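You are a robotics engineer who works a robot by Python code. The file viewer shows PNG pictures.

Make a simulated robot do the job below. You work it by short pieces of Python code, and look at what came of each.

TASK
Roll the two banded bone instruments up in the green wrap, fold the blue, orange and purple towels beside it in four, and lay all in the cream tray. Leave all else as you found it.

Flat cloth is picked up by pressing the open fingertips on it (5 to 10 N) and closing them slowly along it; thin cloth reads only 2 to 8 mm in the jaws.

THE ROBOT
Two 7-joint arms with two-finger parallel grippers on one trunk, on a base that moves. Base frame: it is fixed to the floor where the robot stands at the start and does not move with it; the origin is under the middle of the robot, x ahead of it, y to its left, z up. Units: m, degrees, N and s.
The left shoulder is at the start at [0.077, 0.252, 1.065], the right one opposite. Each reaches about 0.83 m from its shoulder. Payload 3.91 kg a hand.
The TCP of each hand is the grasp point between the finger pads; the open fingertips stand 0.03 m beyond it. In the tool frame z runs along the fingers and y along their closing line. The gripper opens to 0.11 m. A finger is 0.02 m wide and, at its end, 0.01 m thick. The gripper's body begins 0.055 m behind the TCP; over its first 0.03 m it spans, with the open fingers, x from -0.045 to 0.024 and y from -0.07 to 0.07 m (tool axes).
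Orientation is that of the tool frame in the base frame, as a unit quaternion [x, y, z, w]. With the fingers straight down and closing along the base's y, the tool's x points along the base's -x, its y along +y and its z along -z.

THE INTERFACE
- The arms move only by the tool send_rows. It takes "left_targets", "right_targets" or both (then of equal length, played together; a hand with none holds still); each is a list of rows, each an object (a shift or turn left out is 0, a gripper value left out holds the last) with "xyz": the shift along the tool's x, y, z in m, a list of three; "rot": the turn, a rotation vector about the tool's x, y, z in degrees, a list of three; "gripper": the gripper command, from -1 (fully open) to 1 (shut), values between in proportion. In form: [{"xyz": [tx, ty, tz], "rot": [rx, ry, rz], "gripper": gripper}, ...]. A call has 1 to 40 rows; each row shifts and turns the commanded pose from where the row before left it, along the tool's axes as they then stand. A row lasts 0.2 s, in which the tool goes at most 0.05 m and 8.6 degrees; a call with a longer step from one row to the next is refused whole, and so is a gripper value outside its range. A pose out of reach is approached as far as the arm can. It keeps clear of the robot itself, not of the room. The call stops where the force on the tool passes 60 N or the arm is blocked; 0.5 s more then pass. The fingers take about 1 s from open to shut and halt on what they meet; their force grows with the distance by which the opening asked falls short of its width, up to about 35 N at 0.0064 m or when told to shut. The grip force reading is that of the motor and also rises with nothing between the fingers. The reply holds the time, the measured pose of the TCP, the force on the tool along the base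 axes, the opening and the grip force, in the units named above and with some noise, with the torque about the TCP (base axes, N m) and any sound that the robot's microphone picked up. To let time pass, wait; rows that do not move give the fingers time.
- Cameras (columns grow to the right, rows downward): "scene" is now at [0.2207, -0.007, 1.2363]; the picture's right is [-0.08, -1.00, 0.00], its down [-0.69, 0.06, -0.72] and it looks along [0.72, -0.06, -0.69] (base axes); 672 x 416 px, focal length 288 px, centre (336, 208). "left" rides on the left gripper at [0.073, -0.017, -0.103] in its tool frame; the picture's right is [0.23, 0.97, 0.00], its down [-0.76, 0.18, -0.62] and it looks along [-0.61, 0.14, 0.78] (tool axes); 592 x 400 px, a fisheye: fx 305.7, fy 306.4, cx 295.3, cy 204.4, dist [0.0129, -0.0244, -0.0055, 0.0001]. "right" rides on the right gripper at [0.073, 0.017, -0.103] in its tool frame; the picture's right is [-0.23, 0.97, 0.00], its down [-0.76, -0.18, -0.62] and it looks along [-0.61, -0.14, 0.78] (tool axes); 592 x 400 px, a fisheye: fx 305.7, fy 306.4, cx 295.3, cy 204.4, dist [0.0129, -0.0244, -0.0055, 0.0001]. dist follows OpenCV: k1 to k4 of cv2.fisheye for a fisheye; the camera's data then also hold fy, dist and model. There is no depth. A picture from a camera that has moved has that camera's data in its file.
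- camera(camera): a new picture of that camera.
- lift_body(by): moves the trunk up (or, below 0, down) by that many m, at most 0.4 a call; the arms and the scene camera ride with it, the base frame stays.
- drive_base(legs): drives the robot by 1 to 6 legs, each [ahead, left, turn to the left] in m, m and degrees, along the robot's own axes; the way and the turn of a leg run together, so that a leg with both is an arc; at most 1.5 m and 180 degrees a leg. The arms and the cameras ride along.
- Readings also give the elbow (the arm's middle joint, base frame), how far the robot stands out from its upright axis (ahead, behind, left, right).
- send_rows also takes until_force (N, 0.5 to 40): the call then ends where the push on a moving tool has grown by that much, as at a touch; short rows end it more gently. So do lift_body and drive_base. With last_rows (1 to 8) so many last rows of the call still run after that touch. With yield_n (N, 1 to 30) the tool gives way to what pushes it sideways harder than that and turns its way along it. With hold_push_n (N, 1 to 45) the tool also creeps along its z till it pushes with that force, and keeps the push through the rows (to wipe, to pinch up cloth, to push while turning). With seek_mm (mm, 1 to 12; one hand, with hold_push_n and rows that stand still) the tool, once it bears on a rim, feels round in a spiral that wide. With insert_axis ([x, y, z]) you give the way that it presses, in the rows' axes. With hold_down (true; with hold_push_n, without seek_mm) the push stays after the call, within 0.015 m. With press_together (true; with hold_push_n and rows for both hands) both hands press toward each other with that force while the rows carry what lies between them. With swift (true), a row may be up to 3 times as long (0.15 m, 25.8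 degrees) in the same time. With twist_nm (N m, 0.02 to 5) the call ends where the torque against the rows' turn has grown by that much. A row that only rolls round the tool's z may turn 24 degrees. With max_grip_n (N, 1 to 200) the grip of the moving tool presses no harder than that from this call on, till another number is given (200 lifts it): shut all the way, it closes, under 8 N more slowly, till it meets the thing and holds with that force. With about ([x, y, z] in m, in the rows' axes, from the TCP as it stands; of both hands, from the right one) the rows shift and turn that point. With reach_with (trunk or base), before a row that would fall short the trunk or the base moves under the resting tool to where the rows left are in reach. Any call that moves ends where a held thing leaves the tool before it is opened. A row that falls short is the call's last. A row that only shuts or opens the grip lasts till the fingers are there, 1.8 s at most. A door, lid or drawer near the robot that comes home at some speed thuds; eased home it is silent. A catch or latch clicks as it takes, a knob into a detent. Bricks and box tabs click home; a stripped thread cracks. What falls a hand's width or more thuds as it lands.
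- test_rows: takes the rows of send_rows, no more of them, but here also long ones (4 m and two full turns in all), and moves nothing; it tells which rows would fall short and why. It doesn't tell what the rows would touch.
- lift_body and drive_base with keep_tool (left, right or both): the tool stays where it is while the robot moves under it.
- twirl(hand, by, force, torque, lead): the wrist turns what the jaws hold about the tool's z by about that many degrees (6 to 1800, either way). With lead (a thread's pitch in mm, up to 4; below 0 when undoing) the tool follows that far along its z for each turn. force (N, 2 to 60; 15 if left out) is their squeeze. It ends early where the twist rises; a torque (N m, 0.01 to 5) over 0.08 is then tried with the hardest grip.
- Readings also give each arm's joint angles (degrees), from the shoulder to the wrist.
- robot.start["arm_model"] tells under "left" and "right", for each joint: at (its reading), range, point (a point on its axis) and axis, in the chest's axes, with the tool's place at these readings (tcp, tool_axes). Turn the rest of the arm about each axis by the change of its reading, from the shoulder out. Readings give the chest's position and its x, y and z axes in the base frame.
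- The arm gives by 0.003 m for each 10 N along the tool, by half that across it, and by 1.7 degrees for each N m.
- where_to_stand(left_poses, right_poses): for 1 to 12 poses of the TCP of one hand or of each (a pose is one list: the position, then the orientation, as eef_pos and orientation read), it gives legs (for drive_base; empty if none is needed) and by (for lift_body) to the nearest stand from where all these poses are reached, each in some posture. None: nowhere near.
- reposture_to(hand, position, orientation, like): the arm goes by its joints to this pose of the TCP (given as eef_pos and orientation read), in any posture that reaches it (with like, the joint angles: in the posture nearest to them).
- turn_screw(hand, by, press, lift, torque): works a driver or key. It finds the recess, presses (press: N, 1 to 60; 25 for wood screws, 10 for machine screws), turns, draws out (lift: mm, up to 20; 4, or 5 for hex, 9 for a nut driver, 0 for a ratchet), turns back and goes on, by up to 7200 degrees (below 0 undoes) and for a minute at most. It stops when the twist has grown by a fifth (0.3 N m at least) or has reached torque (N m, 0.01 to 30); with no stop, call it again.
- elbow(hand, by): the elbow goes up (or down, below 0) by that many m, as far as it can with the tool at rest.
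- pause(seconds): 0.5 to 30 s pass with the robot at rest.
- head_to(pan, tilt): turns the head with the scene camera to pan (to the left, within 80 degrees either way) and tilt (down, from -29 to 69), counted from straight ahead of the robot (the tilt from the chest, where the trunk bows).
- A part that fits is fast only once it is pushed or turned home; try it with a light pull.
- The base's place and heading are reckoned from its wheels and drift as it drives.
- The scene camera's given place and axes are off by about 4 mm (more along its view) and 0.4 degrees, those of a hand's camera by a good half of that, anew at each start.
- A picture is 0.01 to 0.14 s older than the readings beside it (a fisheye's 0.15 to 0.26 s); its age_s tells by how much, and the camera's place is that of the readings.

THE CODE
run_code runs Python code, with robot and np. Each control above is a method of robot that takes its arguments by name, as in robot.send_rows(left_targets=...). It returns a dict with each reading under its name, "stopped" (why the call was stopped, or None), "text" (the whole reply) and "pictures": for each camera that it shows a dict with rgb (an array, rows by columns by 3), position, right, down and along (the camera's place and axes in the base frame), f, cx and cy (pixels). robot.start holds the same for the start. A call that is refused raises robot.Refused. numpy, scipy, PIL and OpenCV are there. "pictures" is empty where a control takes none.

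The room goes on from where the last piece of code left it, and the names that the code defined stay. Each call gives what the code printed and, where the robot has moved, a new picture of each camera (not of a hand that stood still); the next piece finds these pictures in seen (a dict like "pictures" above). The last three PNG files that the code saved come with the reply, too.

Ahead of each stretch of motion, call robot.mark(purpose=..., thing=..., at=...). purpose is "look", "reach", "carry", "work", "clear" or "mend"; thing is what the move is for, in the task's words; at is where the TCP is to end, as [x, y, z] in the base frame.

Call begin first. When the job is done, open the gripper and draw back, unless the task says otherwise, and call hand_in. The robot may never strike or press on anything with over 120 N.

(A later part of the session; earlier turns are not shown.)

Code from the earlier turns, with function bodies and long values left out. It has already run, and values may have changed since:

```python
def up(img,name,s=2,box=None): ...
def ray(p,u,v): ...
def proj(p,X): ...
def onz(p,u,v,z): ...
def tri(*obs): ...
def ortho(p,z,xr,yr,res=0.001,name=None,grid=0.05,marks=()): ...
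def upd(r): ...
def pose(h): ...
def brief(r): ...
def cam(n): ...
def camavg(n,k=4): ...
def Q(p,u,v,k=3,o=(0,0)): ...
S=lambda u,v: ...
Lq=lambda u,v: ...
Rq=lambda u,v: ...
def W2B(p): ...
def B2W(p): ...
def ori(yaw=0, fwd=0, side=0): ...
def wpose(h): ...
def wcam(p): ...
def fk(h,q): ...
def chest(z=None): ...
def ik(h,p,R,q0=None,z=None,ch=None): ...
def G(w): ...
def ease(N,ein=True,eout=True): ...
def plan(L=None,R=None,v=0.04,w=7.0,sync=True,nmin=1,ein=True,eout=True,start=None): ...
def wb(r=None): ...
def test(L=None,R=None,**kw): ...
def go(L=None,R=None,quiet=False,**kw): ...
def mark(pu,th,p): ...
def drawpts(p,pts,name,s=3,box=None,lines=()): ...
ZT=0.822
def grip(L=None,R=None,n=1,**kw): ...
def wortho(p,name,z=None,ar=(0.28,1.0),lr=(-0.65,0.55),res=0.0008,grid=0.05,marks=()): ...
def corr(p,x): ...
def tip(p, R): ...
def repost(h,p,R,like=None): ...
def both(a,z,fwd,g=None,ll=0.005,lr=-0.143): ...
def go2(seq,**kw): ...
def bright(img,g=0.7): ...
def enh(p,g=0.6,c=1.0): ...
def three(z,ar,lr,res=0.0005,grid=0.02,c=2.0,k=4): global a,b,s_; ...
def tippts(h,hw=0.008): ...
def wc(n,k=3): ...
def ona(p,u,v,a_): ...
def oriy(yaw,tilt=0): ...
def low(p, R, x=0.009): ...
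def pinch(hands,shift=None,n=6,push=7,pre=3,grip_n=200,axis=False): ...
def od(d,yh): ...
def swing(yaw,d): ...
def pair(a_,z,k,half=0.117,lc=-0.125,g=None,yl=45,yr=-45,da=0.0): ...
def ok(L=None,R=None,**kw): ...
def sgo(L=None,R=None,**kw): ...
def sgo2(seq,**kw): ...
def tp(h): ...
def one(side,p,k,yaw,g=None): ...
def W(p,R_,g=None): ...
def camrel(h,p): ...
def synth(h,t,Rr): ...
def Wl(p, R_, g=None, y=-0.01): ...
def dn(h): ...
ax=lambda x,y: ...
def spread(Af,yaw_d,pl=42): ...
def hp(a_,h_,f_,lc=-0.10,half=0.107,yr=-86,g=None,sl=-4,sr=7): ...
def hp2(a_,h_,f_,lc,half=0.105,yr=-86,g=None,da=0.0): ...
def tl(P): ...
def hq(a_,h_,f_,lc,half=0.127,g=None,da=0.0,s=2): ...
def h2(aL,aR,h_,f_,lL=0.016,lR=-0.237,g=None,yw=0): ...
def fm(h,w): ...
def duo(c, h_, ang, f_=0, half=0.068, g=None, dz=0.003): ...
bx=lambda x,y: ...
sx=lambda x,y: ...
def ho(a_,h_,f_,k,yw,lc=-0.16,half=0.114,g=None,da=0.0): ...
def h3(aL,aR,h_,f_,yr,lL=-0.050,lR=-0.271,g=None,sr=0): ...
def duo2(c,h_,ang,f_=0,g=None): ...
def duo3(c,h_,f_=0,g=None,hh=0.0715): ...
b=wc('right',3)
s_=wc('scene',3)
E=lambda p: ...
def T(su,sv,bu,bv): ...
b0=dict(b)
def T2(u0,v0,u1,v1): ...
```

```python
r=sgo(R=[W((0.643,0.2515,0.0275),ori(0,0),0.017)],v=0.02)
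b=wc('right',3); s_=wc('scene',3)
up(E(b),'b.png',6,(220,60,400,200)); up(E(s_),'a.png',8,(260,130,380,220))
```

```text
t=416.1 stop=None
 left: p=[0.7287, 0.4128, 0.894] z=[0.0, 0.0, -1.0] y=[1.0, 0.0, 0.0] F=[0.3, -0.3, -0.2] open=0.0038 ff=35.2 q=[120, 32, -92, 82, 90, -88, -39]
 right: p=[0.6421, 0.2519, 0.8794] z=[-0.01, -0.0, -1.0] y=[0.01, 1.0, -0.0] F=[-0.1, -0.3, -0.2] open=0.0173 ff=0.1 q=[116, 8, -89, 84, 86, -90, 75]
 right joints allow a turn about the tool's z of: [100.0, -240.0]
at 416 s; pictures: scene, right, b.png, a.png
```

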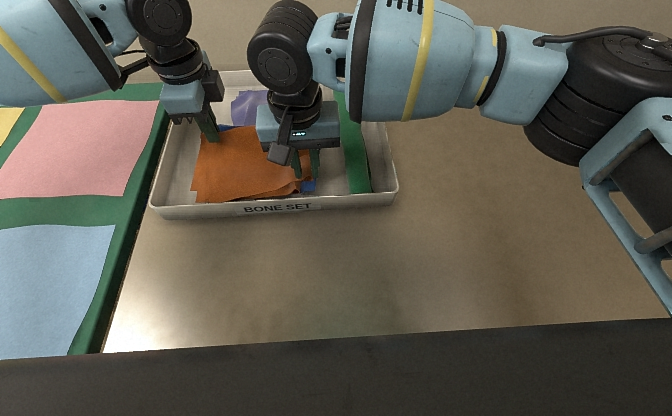

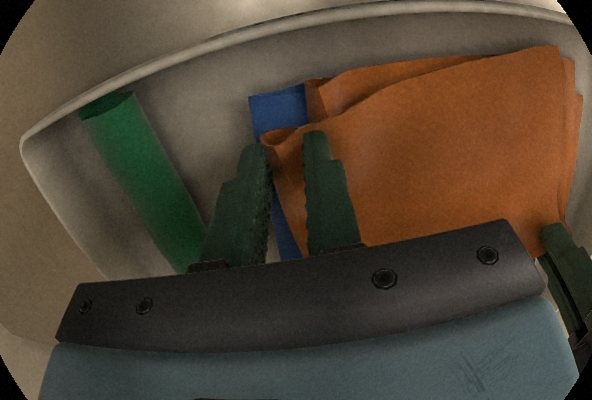

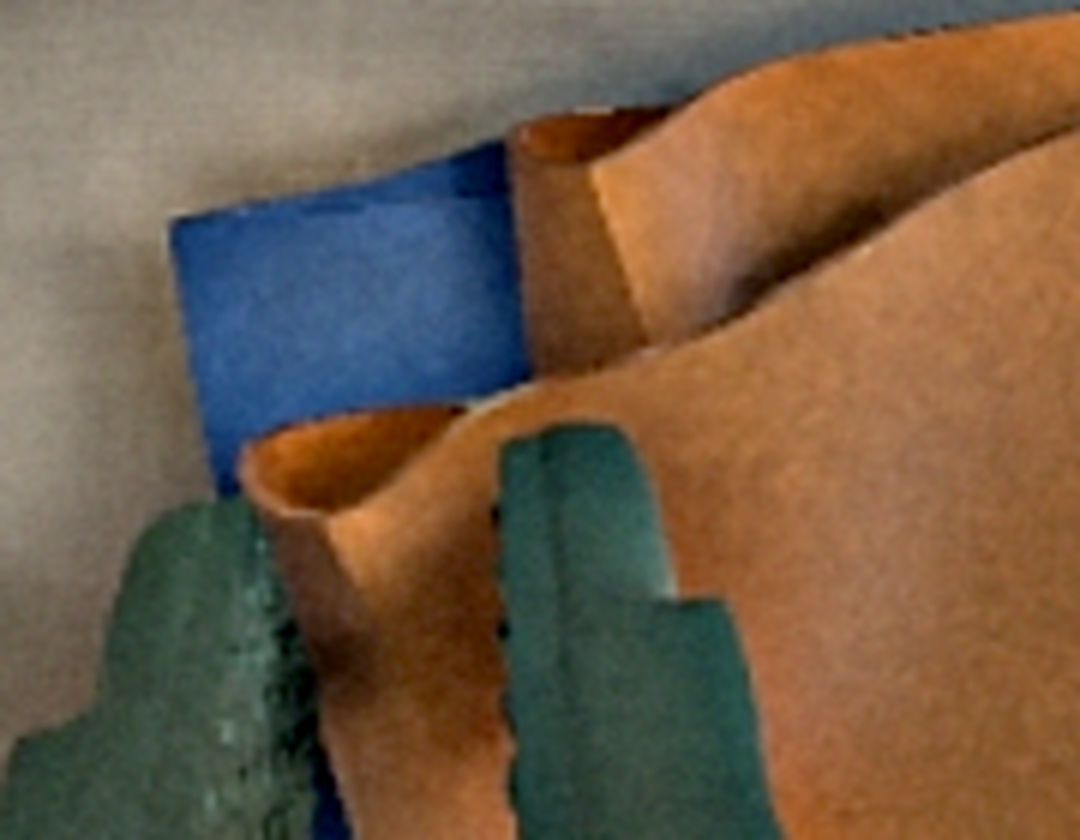

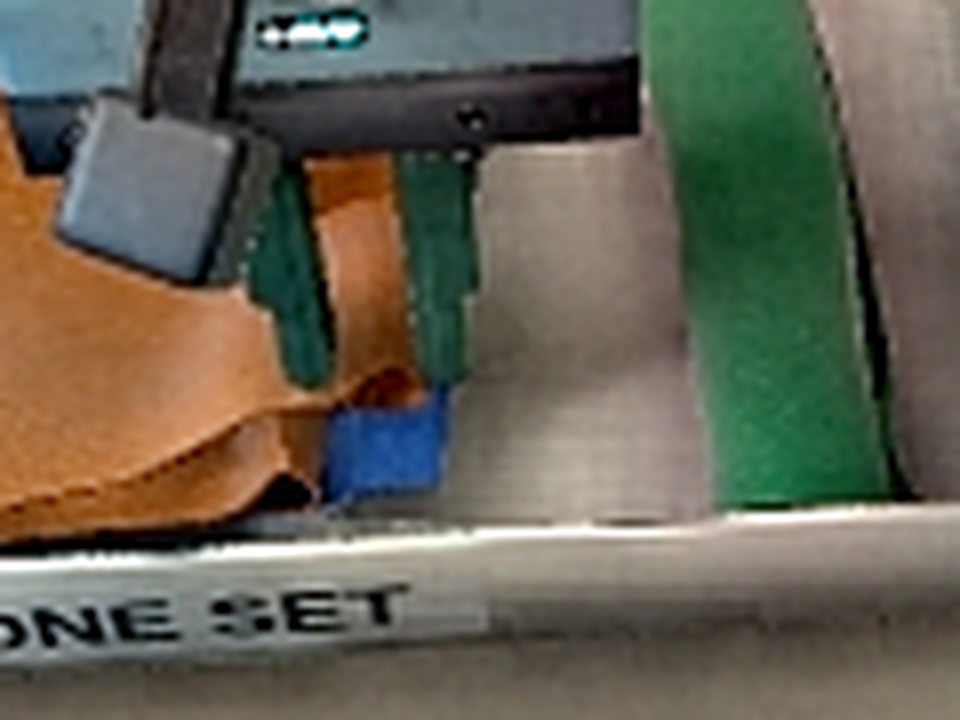

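```python
r=sgo(R=[W((0.643,0.2585,0.026),ori(0,0),0.003)],v=0.015,quiet=True)
grip(R=0.0)
b=wc('right',3); s_=wc('scene',3)
up(E(b),'b.png',6,(220,60,400,200)); up(E(s_),'a.png',8,(260,130,380,220))
```

```text
t=417.9 stop=None
 left: p=[0.7287, 0.4128, 0.894] z=[0.0, 0.0, -1.0] y=[1.0, 0.0, 0.0] F=[0.1, -0.1, -0.3] open=0.0038 ff=35.7 q=[120, 32, -92, 82, 90, -88, -39]
 right: p=[0.6434, 0.258, 0.8786] z=[-0.0, -0.0, -1.0] y=[-0.0, 1.0, -0.0] F=[0.0, -0.7, 0.0] open=0.0022 ff=34.8 q=[116, 6, -89, 82, 86, -90, 75]
 right joints allow a turn about the tool's z of: [100.0, -240.0]
at 420 s; pictures: scene, right, b.png, a.png
```

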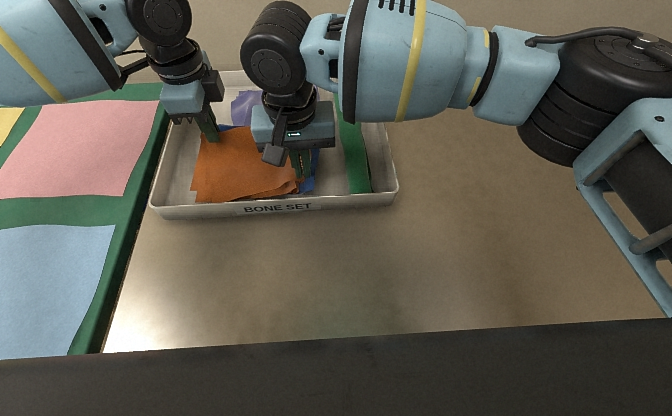

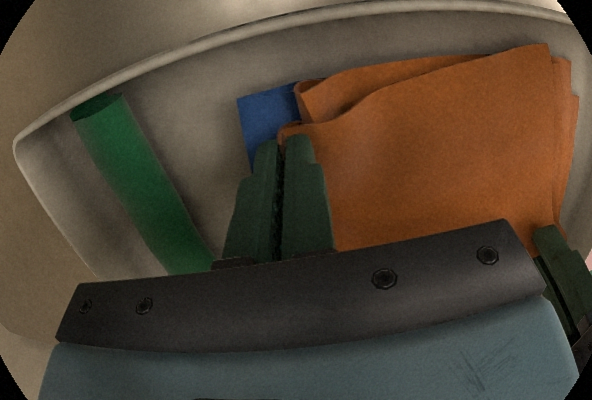

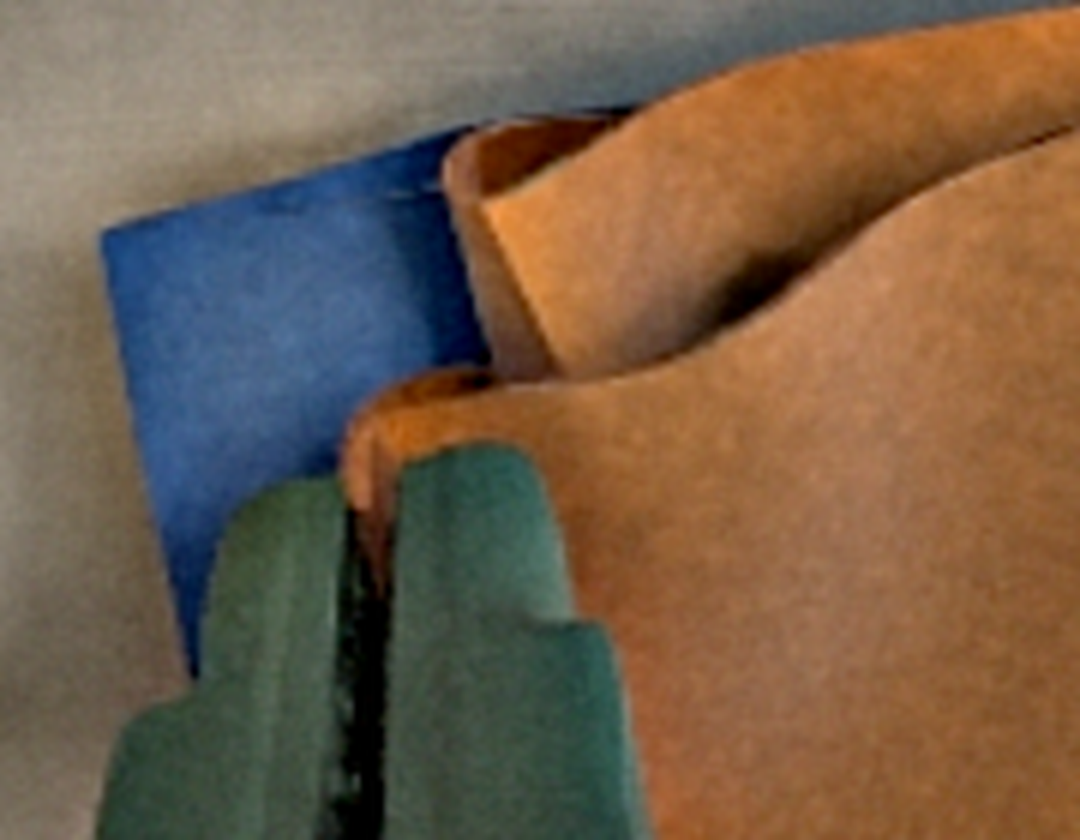

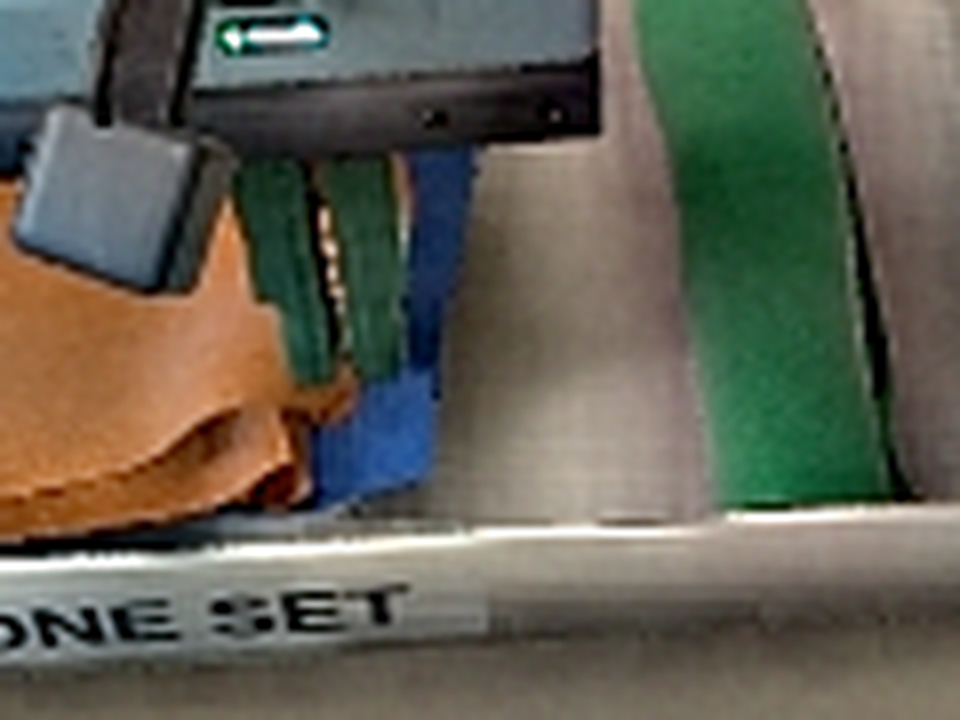

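```python
mark('mend','orange towel',[0.622,0.272,ZT+0.08])
r=sgo(R=[W((0.638,0.260,0.046),ori(0,0),0.0),W((0.623,0.270,0.050),ori(-7,0),0.0)],v=0.04)
b=wc('right',3); s_=wc('scene',3); a=wc('left',3)
up(E(b),'b.png',2); up(E(s_),'a.png',5,(180,90,400,230)); up(E(a),'c.png',2)
```

```text
t=420.8 stop=None
 left: p=[0.7287, 0.413, 0.8938] z=[0.0, 0.0, -1.0] y=[1.0, 0.0, 0.0] F=[0.1, -0.3, -0.3] open=0.0038 ff=35.3 q=[120, 32, -92, 82, 90, -88, -39]
 right: p=[0.6224, 0.2702, 0.9023] z=[0.0, -0.0, -1.0] y=[0.12, 0.99, -0.0] F=[0.1, -0.2, -0.2] open=0.0022 ff=34.6 q=[119, 6, -88, 86, 88, -91, 86]
 right joints allow a turn about the tool's z of: [90.0, -250.0]
at 421 s; pictures: scene, right, b.png, a.png, c.png
```

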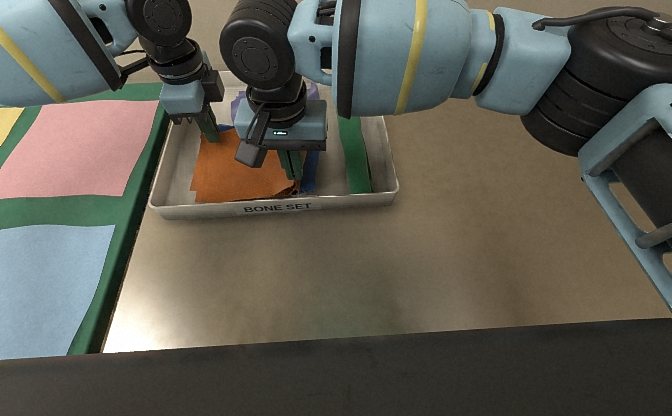

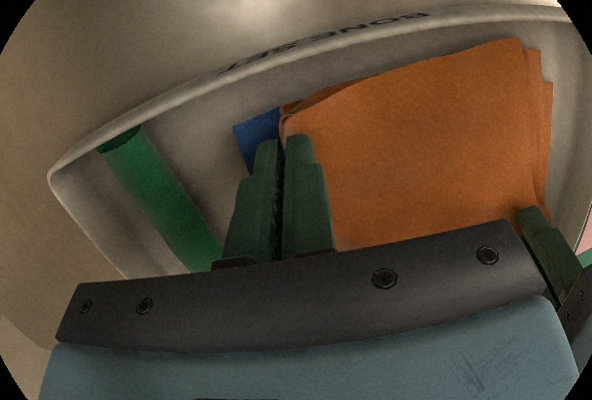

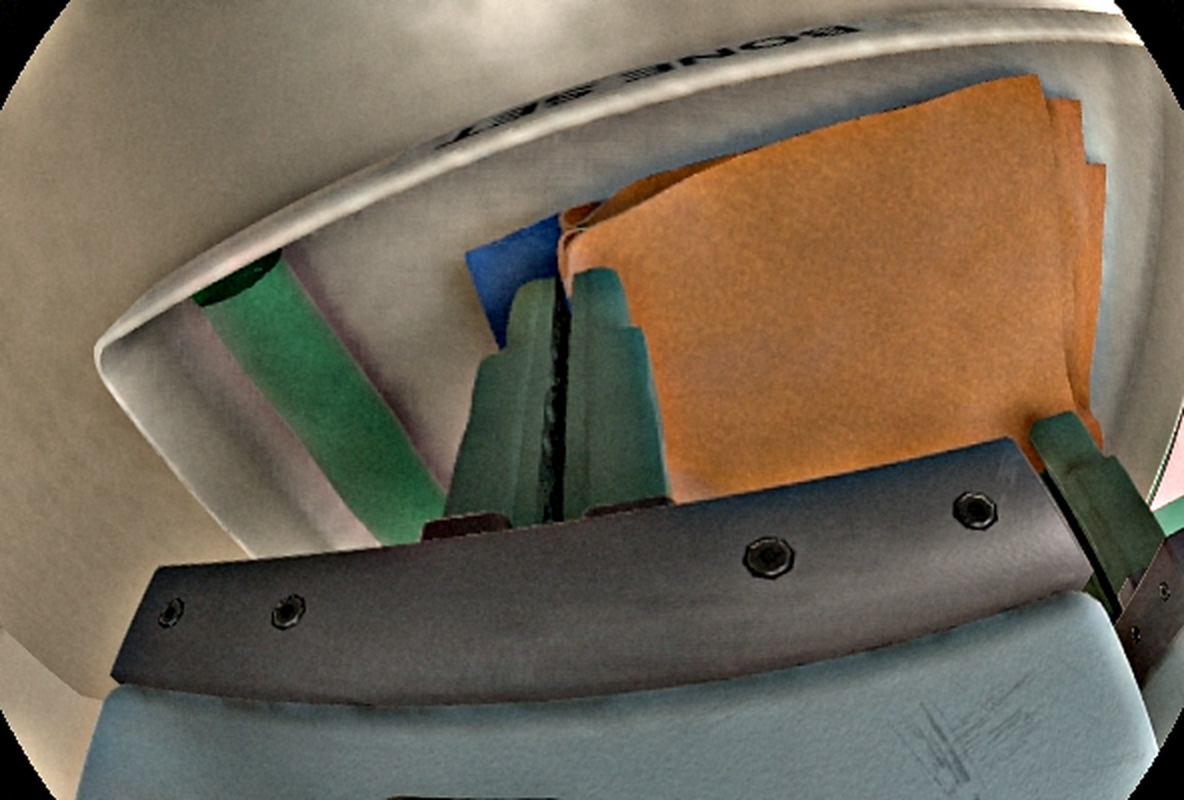

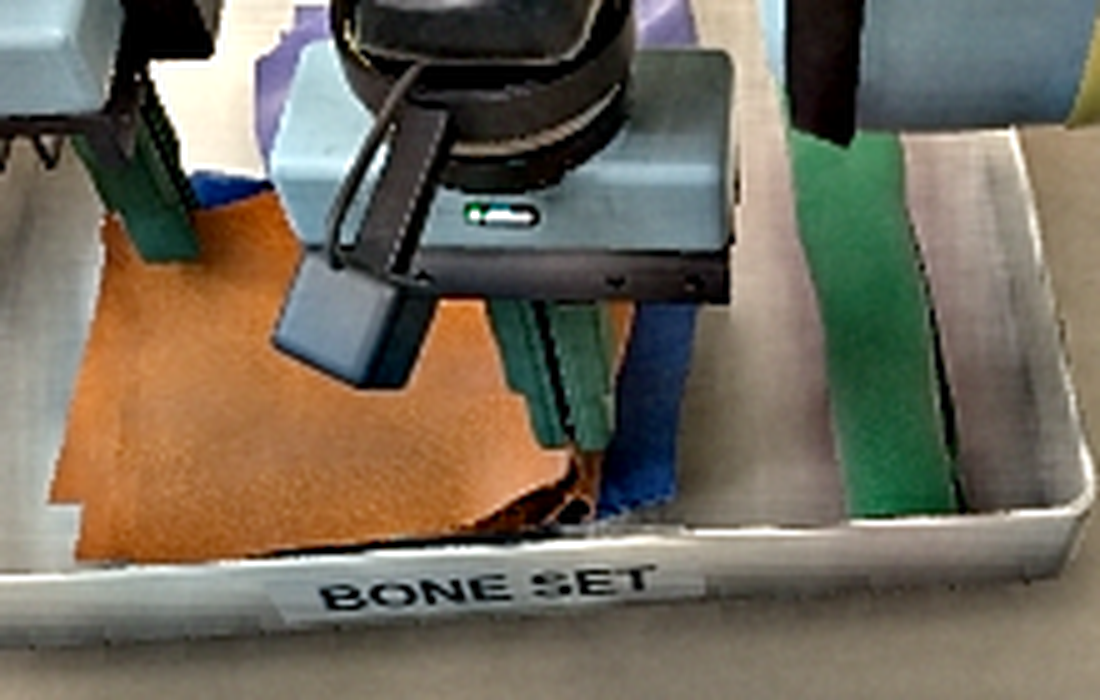

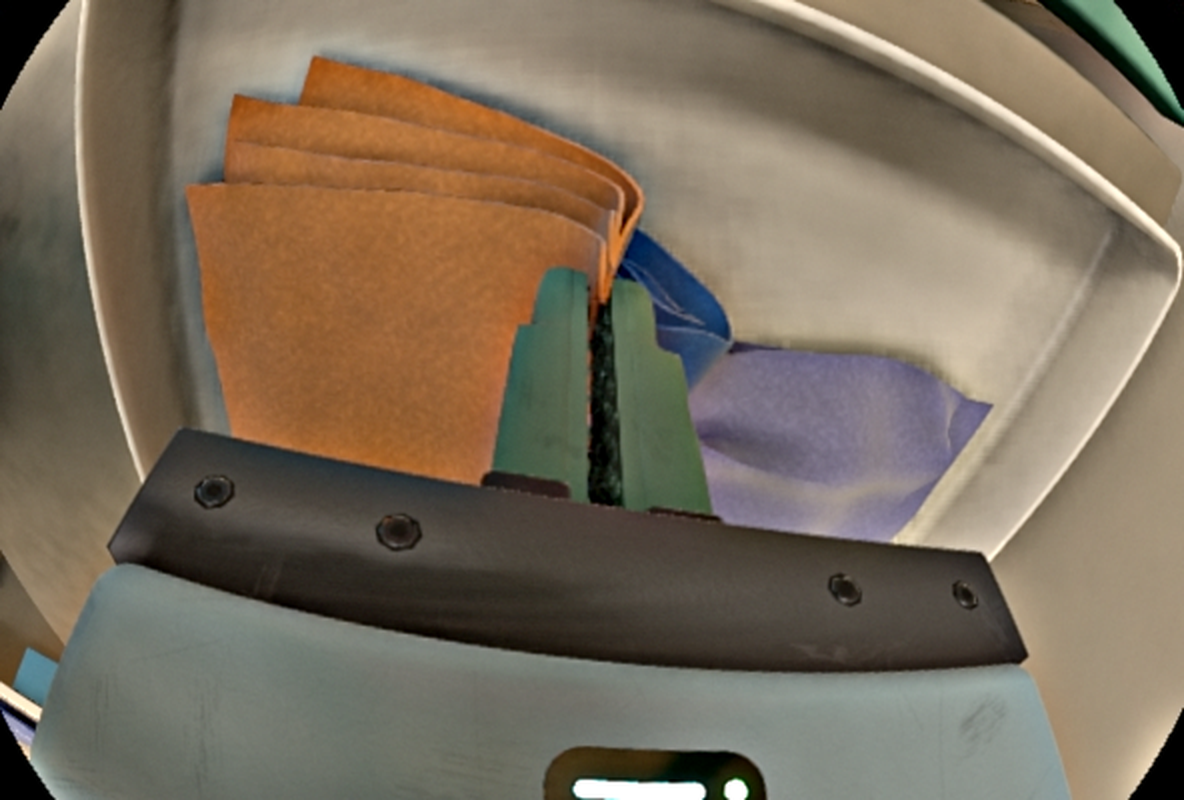

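```python
r=sgo(R=[W((0.617,0.278,0.046),ori(-10,0),0.0),W((0.616,0.280,0.033),ori(-10,0),0.0)],v=0.03)
b=wc('right',3); s_=wc('scene',3); a=wc('left',3)
up(E(b),'b.png',2); up(E(s_),'a.png',5,(180,90,400,230)); up(E(a),'c.png',2)
```

```text
t=422.1 stop=None
 left: p=[0.7287, 0.4128, 0.894] z=[0.0, 0.01, -1.0] y=[1.0, 0.0, 0.0] F=[0.3, -0.3, -0.2] open=0.0038 ff=34.4 q=[120, 32, -92, 82, 90, -88, -39]
 right: p=[0.6167, 0.2801, 0.8842] z=[0.0, 0.0, -1.0] y=[0.17, 0.98, 0.0] F=[-0.2, -0.5, -0.2] open=0.0022 ff=35.0 q=[117, 4, -89, 86, 87, -90, 90]
 right joints allow a turn about the tool's z of: [80.0, -260.0]
at 422 s; pictures: scene, right, b.png, a.png, c.png
```

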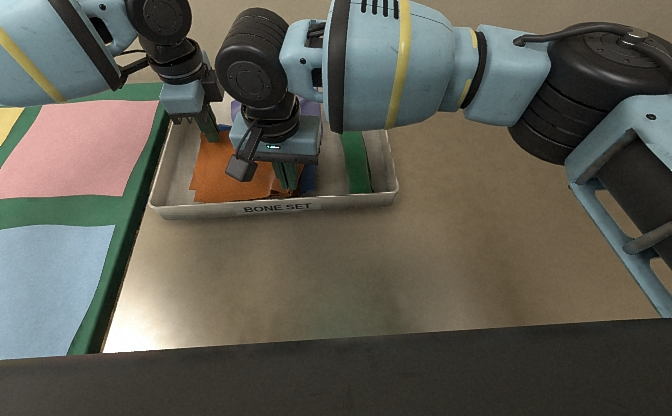

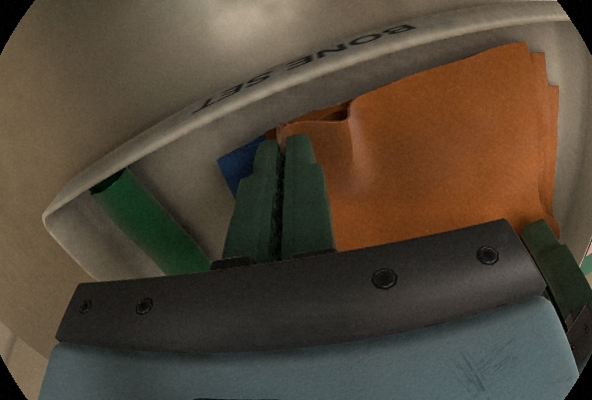

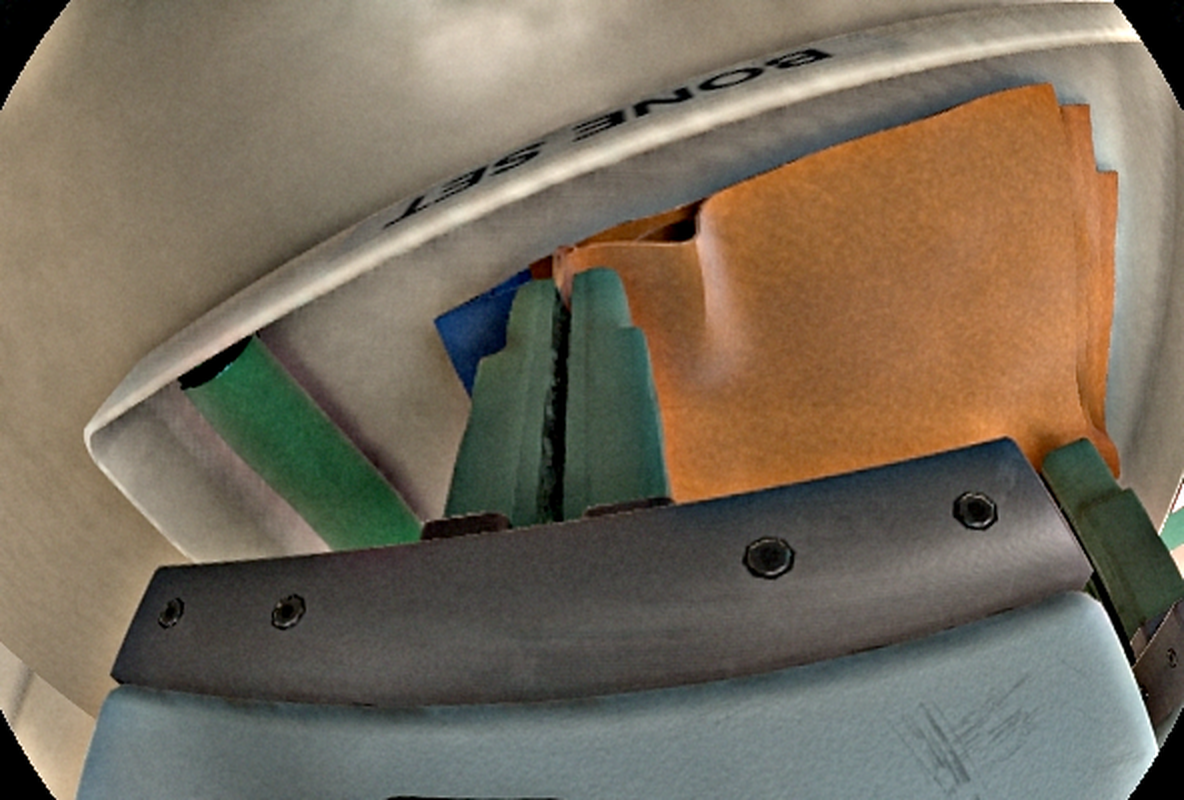

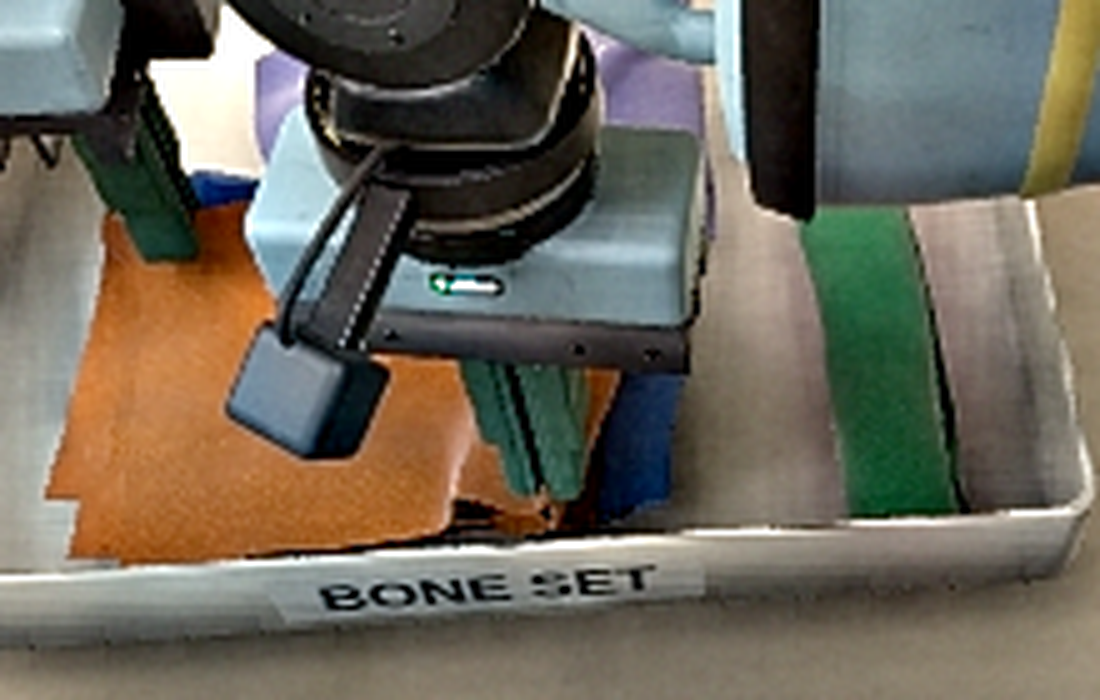

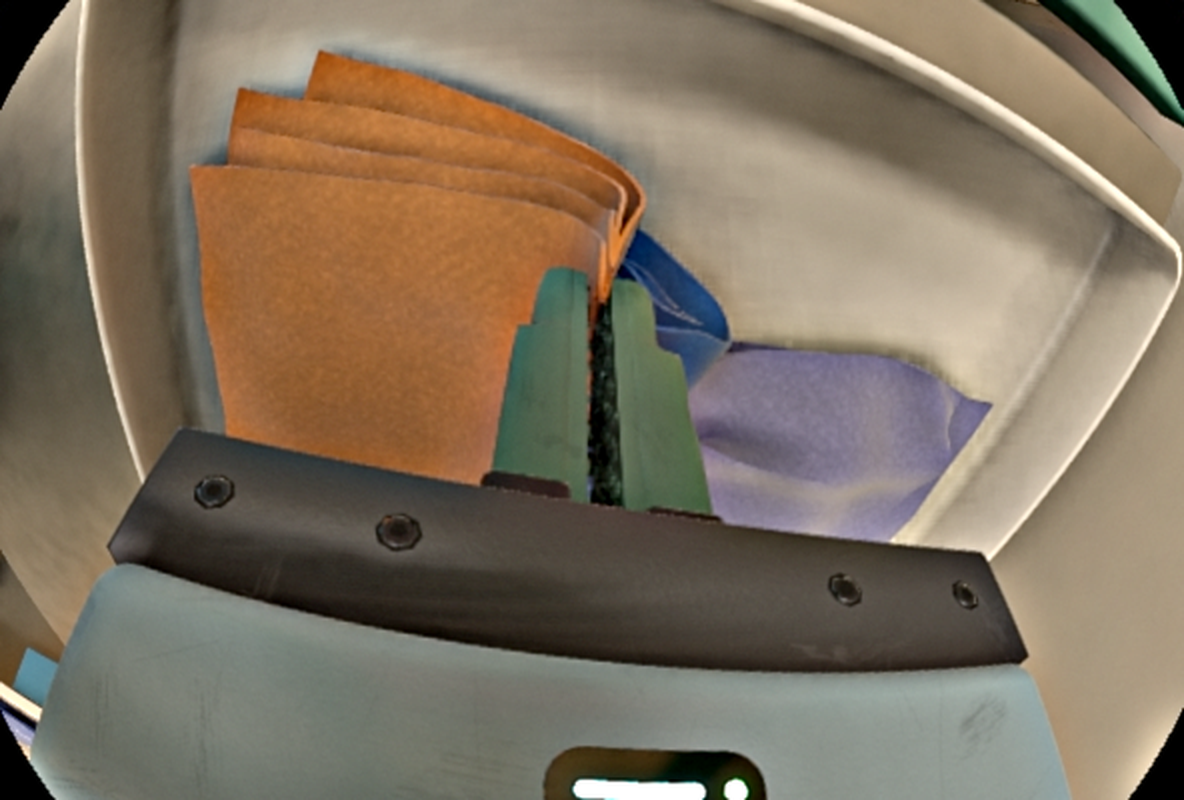

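```python
for (u,v),h in zip([(319,51),(238,88),(236,128),(191,166)],(0.006,0.008,0.010,0.012)):
    print(onz(a,u/2,v/2,ZT+h).round(3))
r=sgo(R=[W((0.616,0.271,0.037),ori(-8,0),0.0)],v=0.03,quiet=True)
mark('clear','orange towel',[0.613,0.25,ZT+0.11])
r=sgo(R=[W((0.6155,0.263,0.038),ori(-8,0),0.022)],v=0.02,quiet=True)
r=sgo(R=[W((0.615,0.258,0.055),ori(-8,0),0.028),W((0.615,0.245,0.095),ori(-8,0),0.04)],v=0.08)
b=wc('right',3); s_=wc('scene',3); a=wc('left',3)
up(E(b),'b.png',2); up(E(s_),'a.png',5,(180,90,400,230)); up(E(a),'c.png',2)
```

```text
[0.64  0.461 0.828]
[0.615 0.449 0.83 ]
[0.616 0.437 0.832]
[0.6   0.424 0.834]
t=425.3 stop=None
 left: p=[0.7287, 0.4127, 0.8936] z=[0.0, 0.0, -1.0] y=[1.0, 0.0, 0.0] F=[0.4, -0.3, -0.1] open=0.0038 ff=35.1 q=[120, 32, -92, 82, 90, -88, -39]
 right: p=[0.6157, 0.2457, 0.9472] z=[-0.0, -0.0, -1.0] y=[0.14, 0.99, -0.0] F=[-0.2, 0.2, 0.0] open=0.0401 ff=0.1 q=[122, 10, -85, 91, 92, -95, 88]
 right joints allow a turn about the tool's z of: [80.0, -260.0]
at 425 s; pictures: scene, right, b.png, a.png, c.png
```

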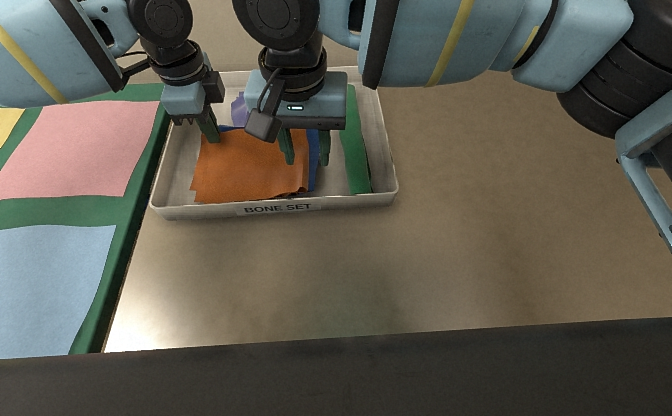

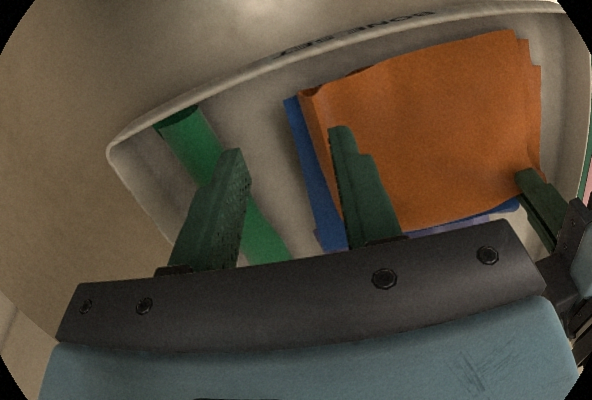

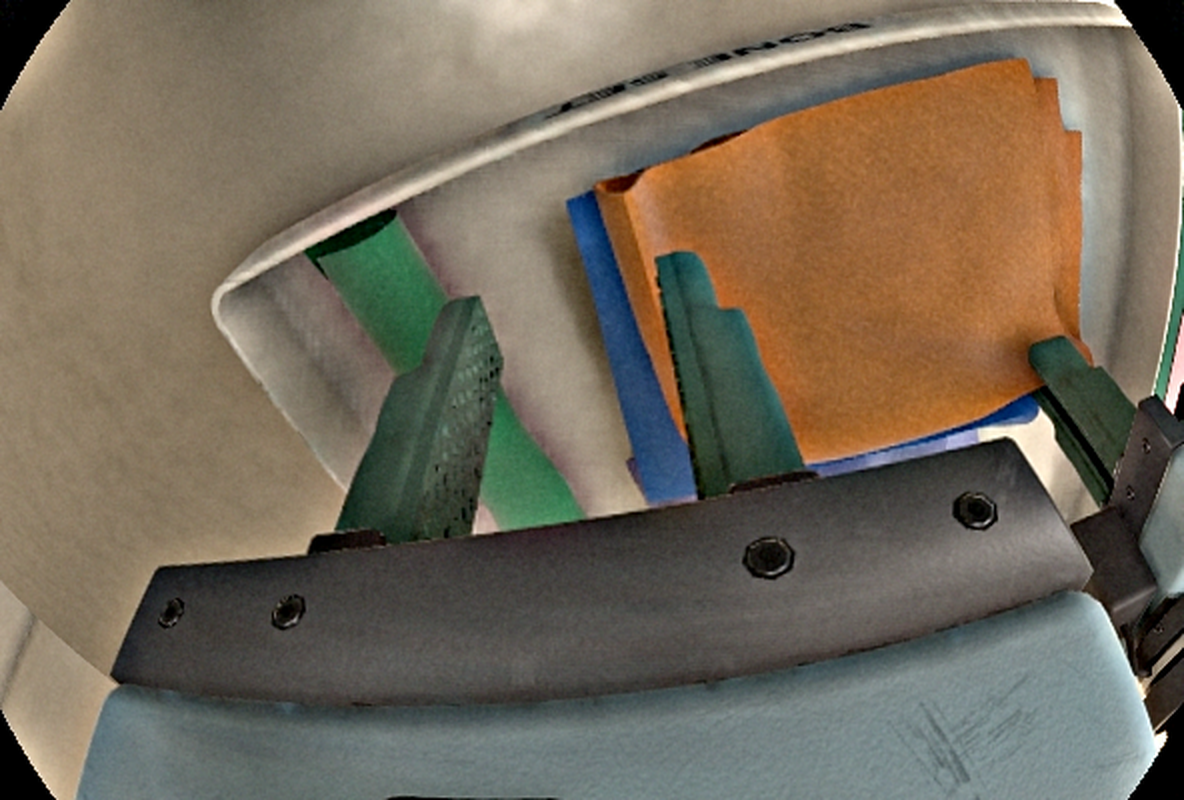

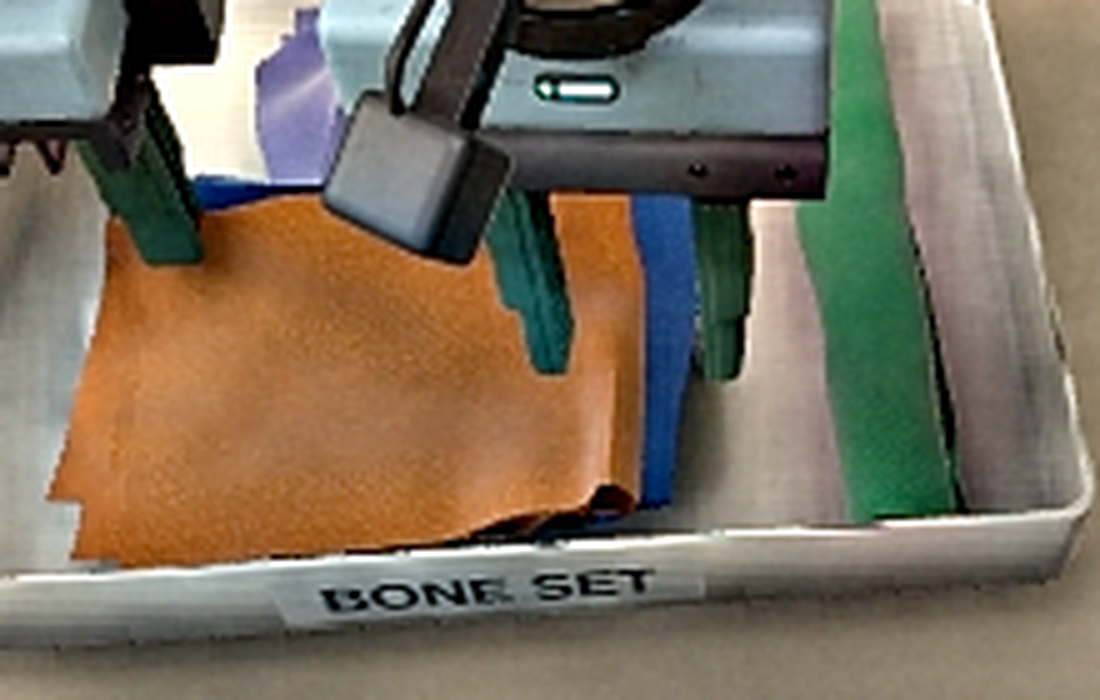

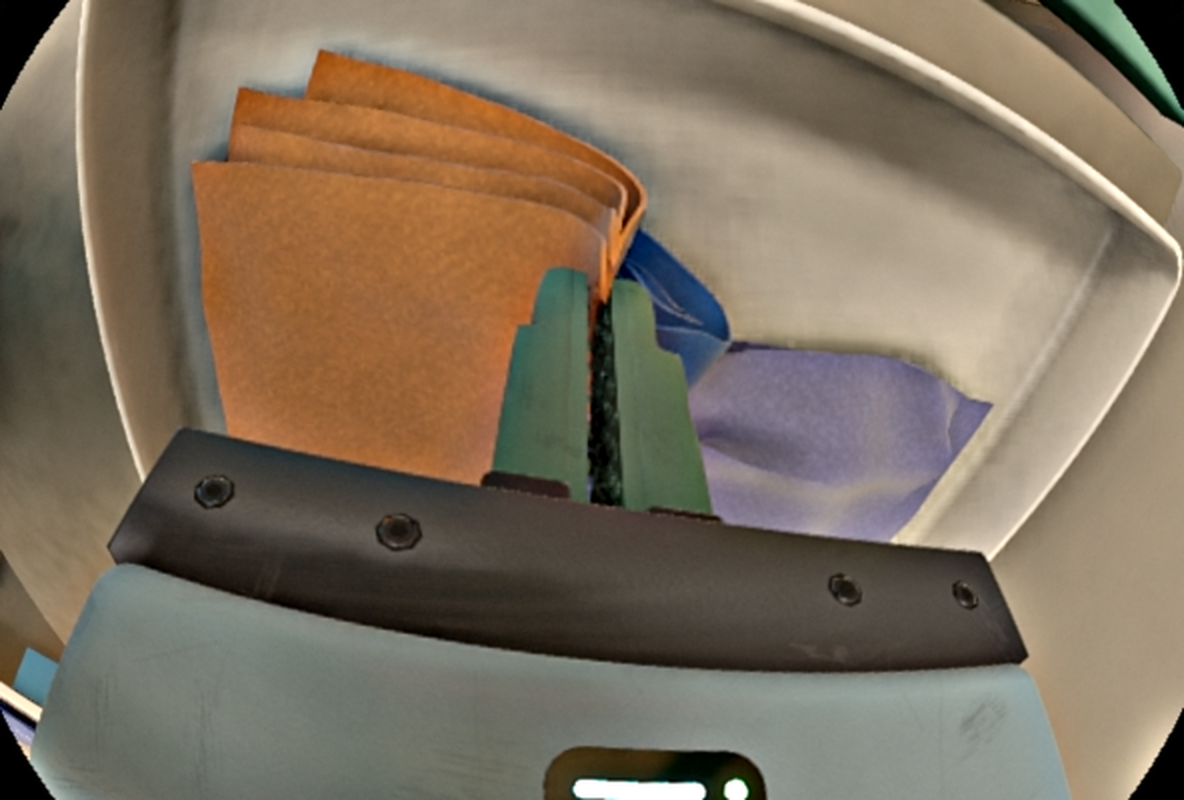

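```python
mark('work','orange towel',[0.76,0.413,ZT+0.066])
r=sgo(L=[W((0.747,0.414,0.039),ori(-90,-22),0.0)],v=0.03,w=25)
b=wc('right',3); s_=wc('scene',3); a=wc('left',3)
up(E(b),'b.png',2); up(E(s_),'a.png',5,(180,90,400,230)); wortho(enh(a,0.7,2),'c.png',z=ZT+0.01,ar=(0.56,0.82),lr=(0.30,0.50),res=0.0003,grid=0.02)
```

```text
t=426.9 stop=None
 left: p=[0.7585, 0.4143, 0.8892] z=[-0.38, -0.01, -0.93] y=[0.93, -0.0, -0.38] F=[0.8, -0.5, -0.5] open=0.0038 ff=35.4 q=[118, 12, -91, 38, 100, -107, -62]
 right: p=[0.6155, 0.246, 0.9473] z=[-0.0, -0.0, -1.0] y=[0.14, 0.99, -0.0] F=[-0.3, 0.1, -0.3] open=0.0401 ff=0.1 q=[122, 10, -85, 91, 92, -95, 88]
 left joints allow a turn about the tool's z of: [110.0, -230.0]
at 430 s; pictures: scene, left, b.png, a.png, c.png
```

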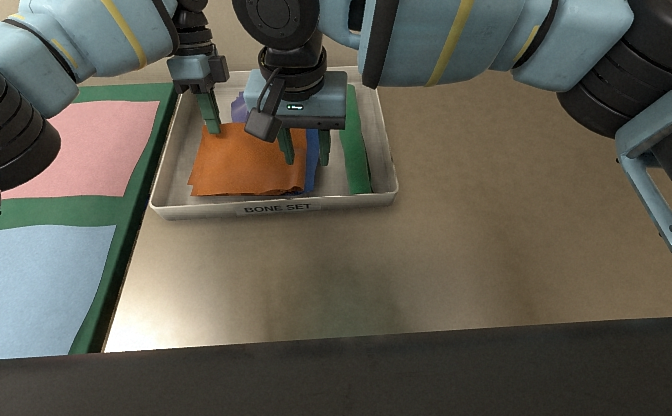

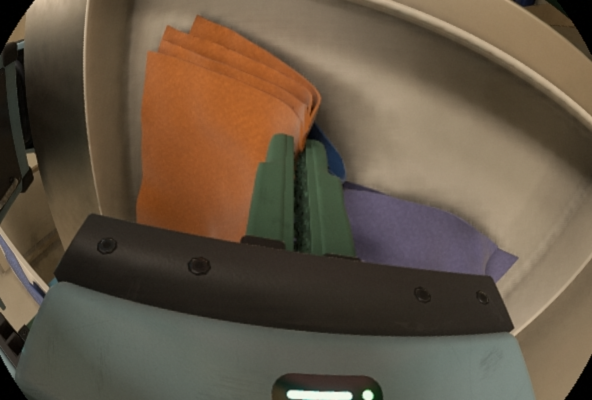

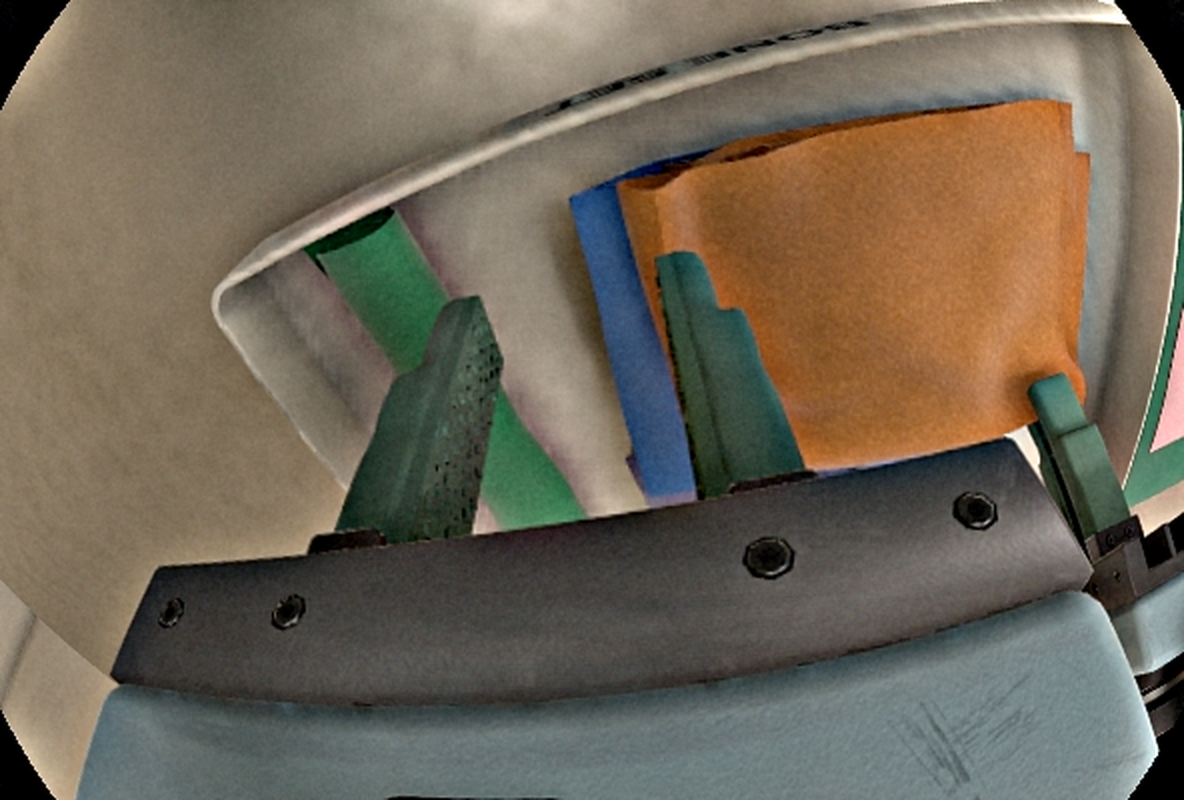

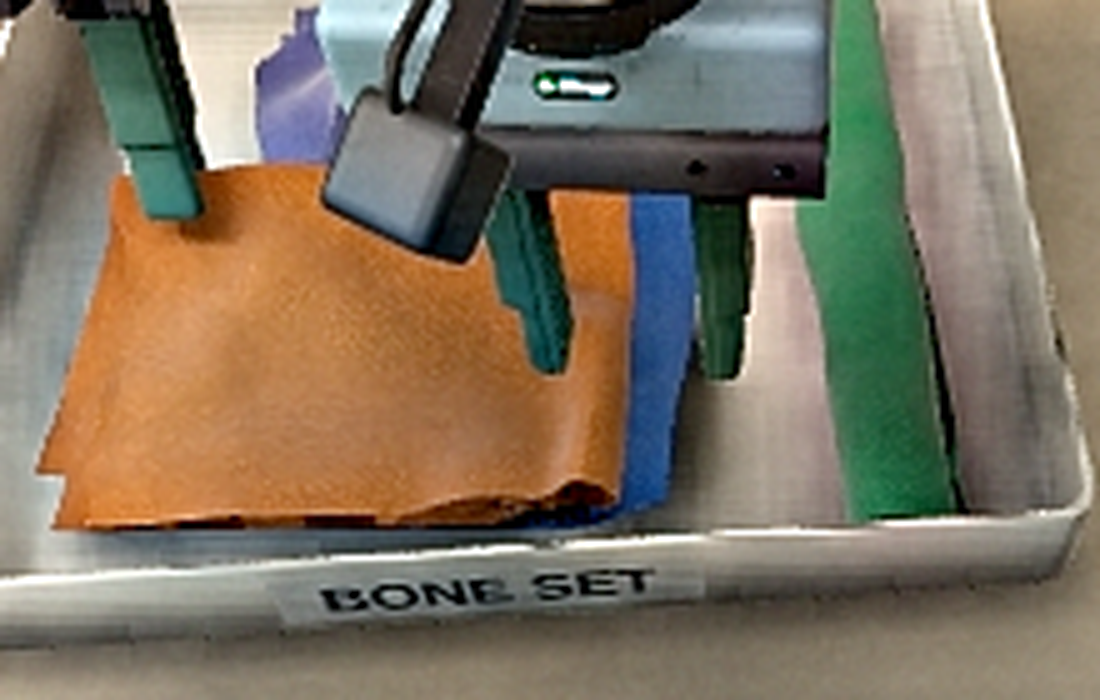

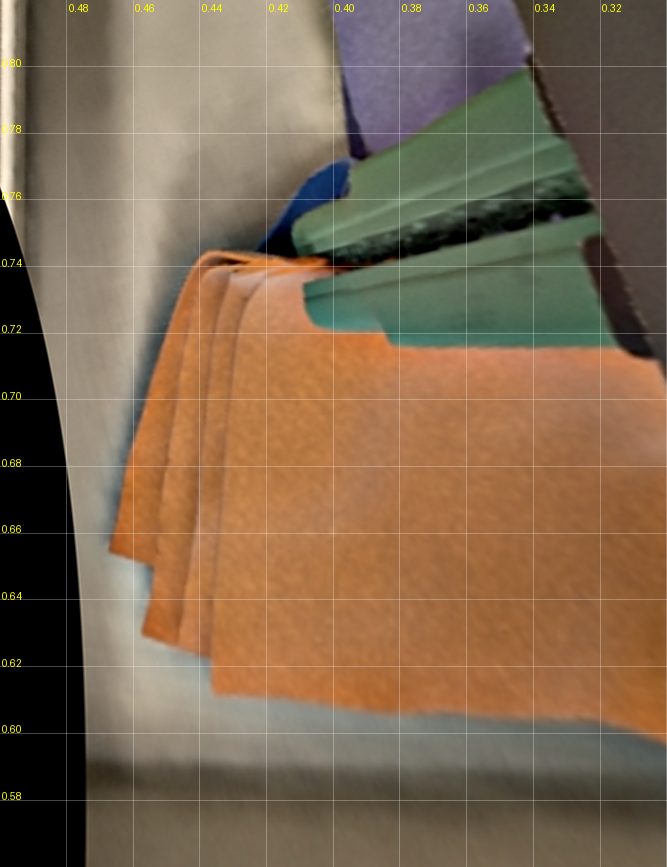

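```python
mark('clear','orange towel',[0.75,0.41,ZT+0.17])
r=sgo(L=[W((0.757,0.414,0.039),ori(-90,-22),0.026)],v=0.02,quiet=True)
r=sgo(L=[W((0.775,0.414,0.052),ori(-90,-20),0.034),W((0.778,0.412,0.085),ori(-90,-12),0.04),W((0.75,0.41,0.14),ori(-90,0),0.05)],v=0.09,w=25)
b=wc('right',3); s_=wc('scene',3); a=wc('left',3)
up(E(b),'b.png',2); up(E(s_),'a.png',5,(180,90,400,230)); up(E(a),'c.png',2)
```

```text
t=432.8 stop=None
 left: p=[0.7495, 0.4104, 0.9919] z=[0.0, 0.0, -1.0] y=[1.0, -0.0, 0.0] F=[0.2, 0.1, 0.0] open=0.0487 ff=0.1 q=[128, 28, -87, 72, 95, -98, -44]
 right: p=[0.6155, 0.2456, 0.9472] z=[-0.0, -0.0, -1.0] y=[0.14, 0.99, -0.0] F=[-0.2, -0.3, -0.4] open=0.0401 ff=0.0 q=[123, 10, -85, 91, 93, -95, 88]
 left joints allow a turn about the tool's z of: [120.0, -210.0]
at 433 s; pictures: scene, left, b.png, a.png, c.png
```

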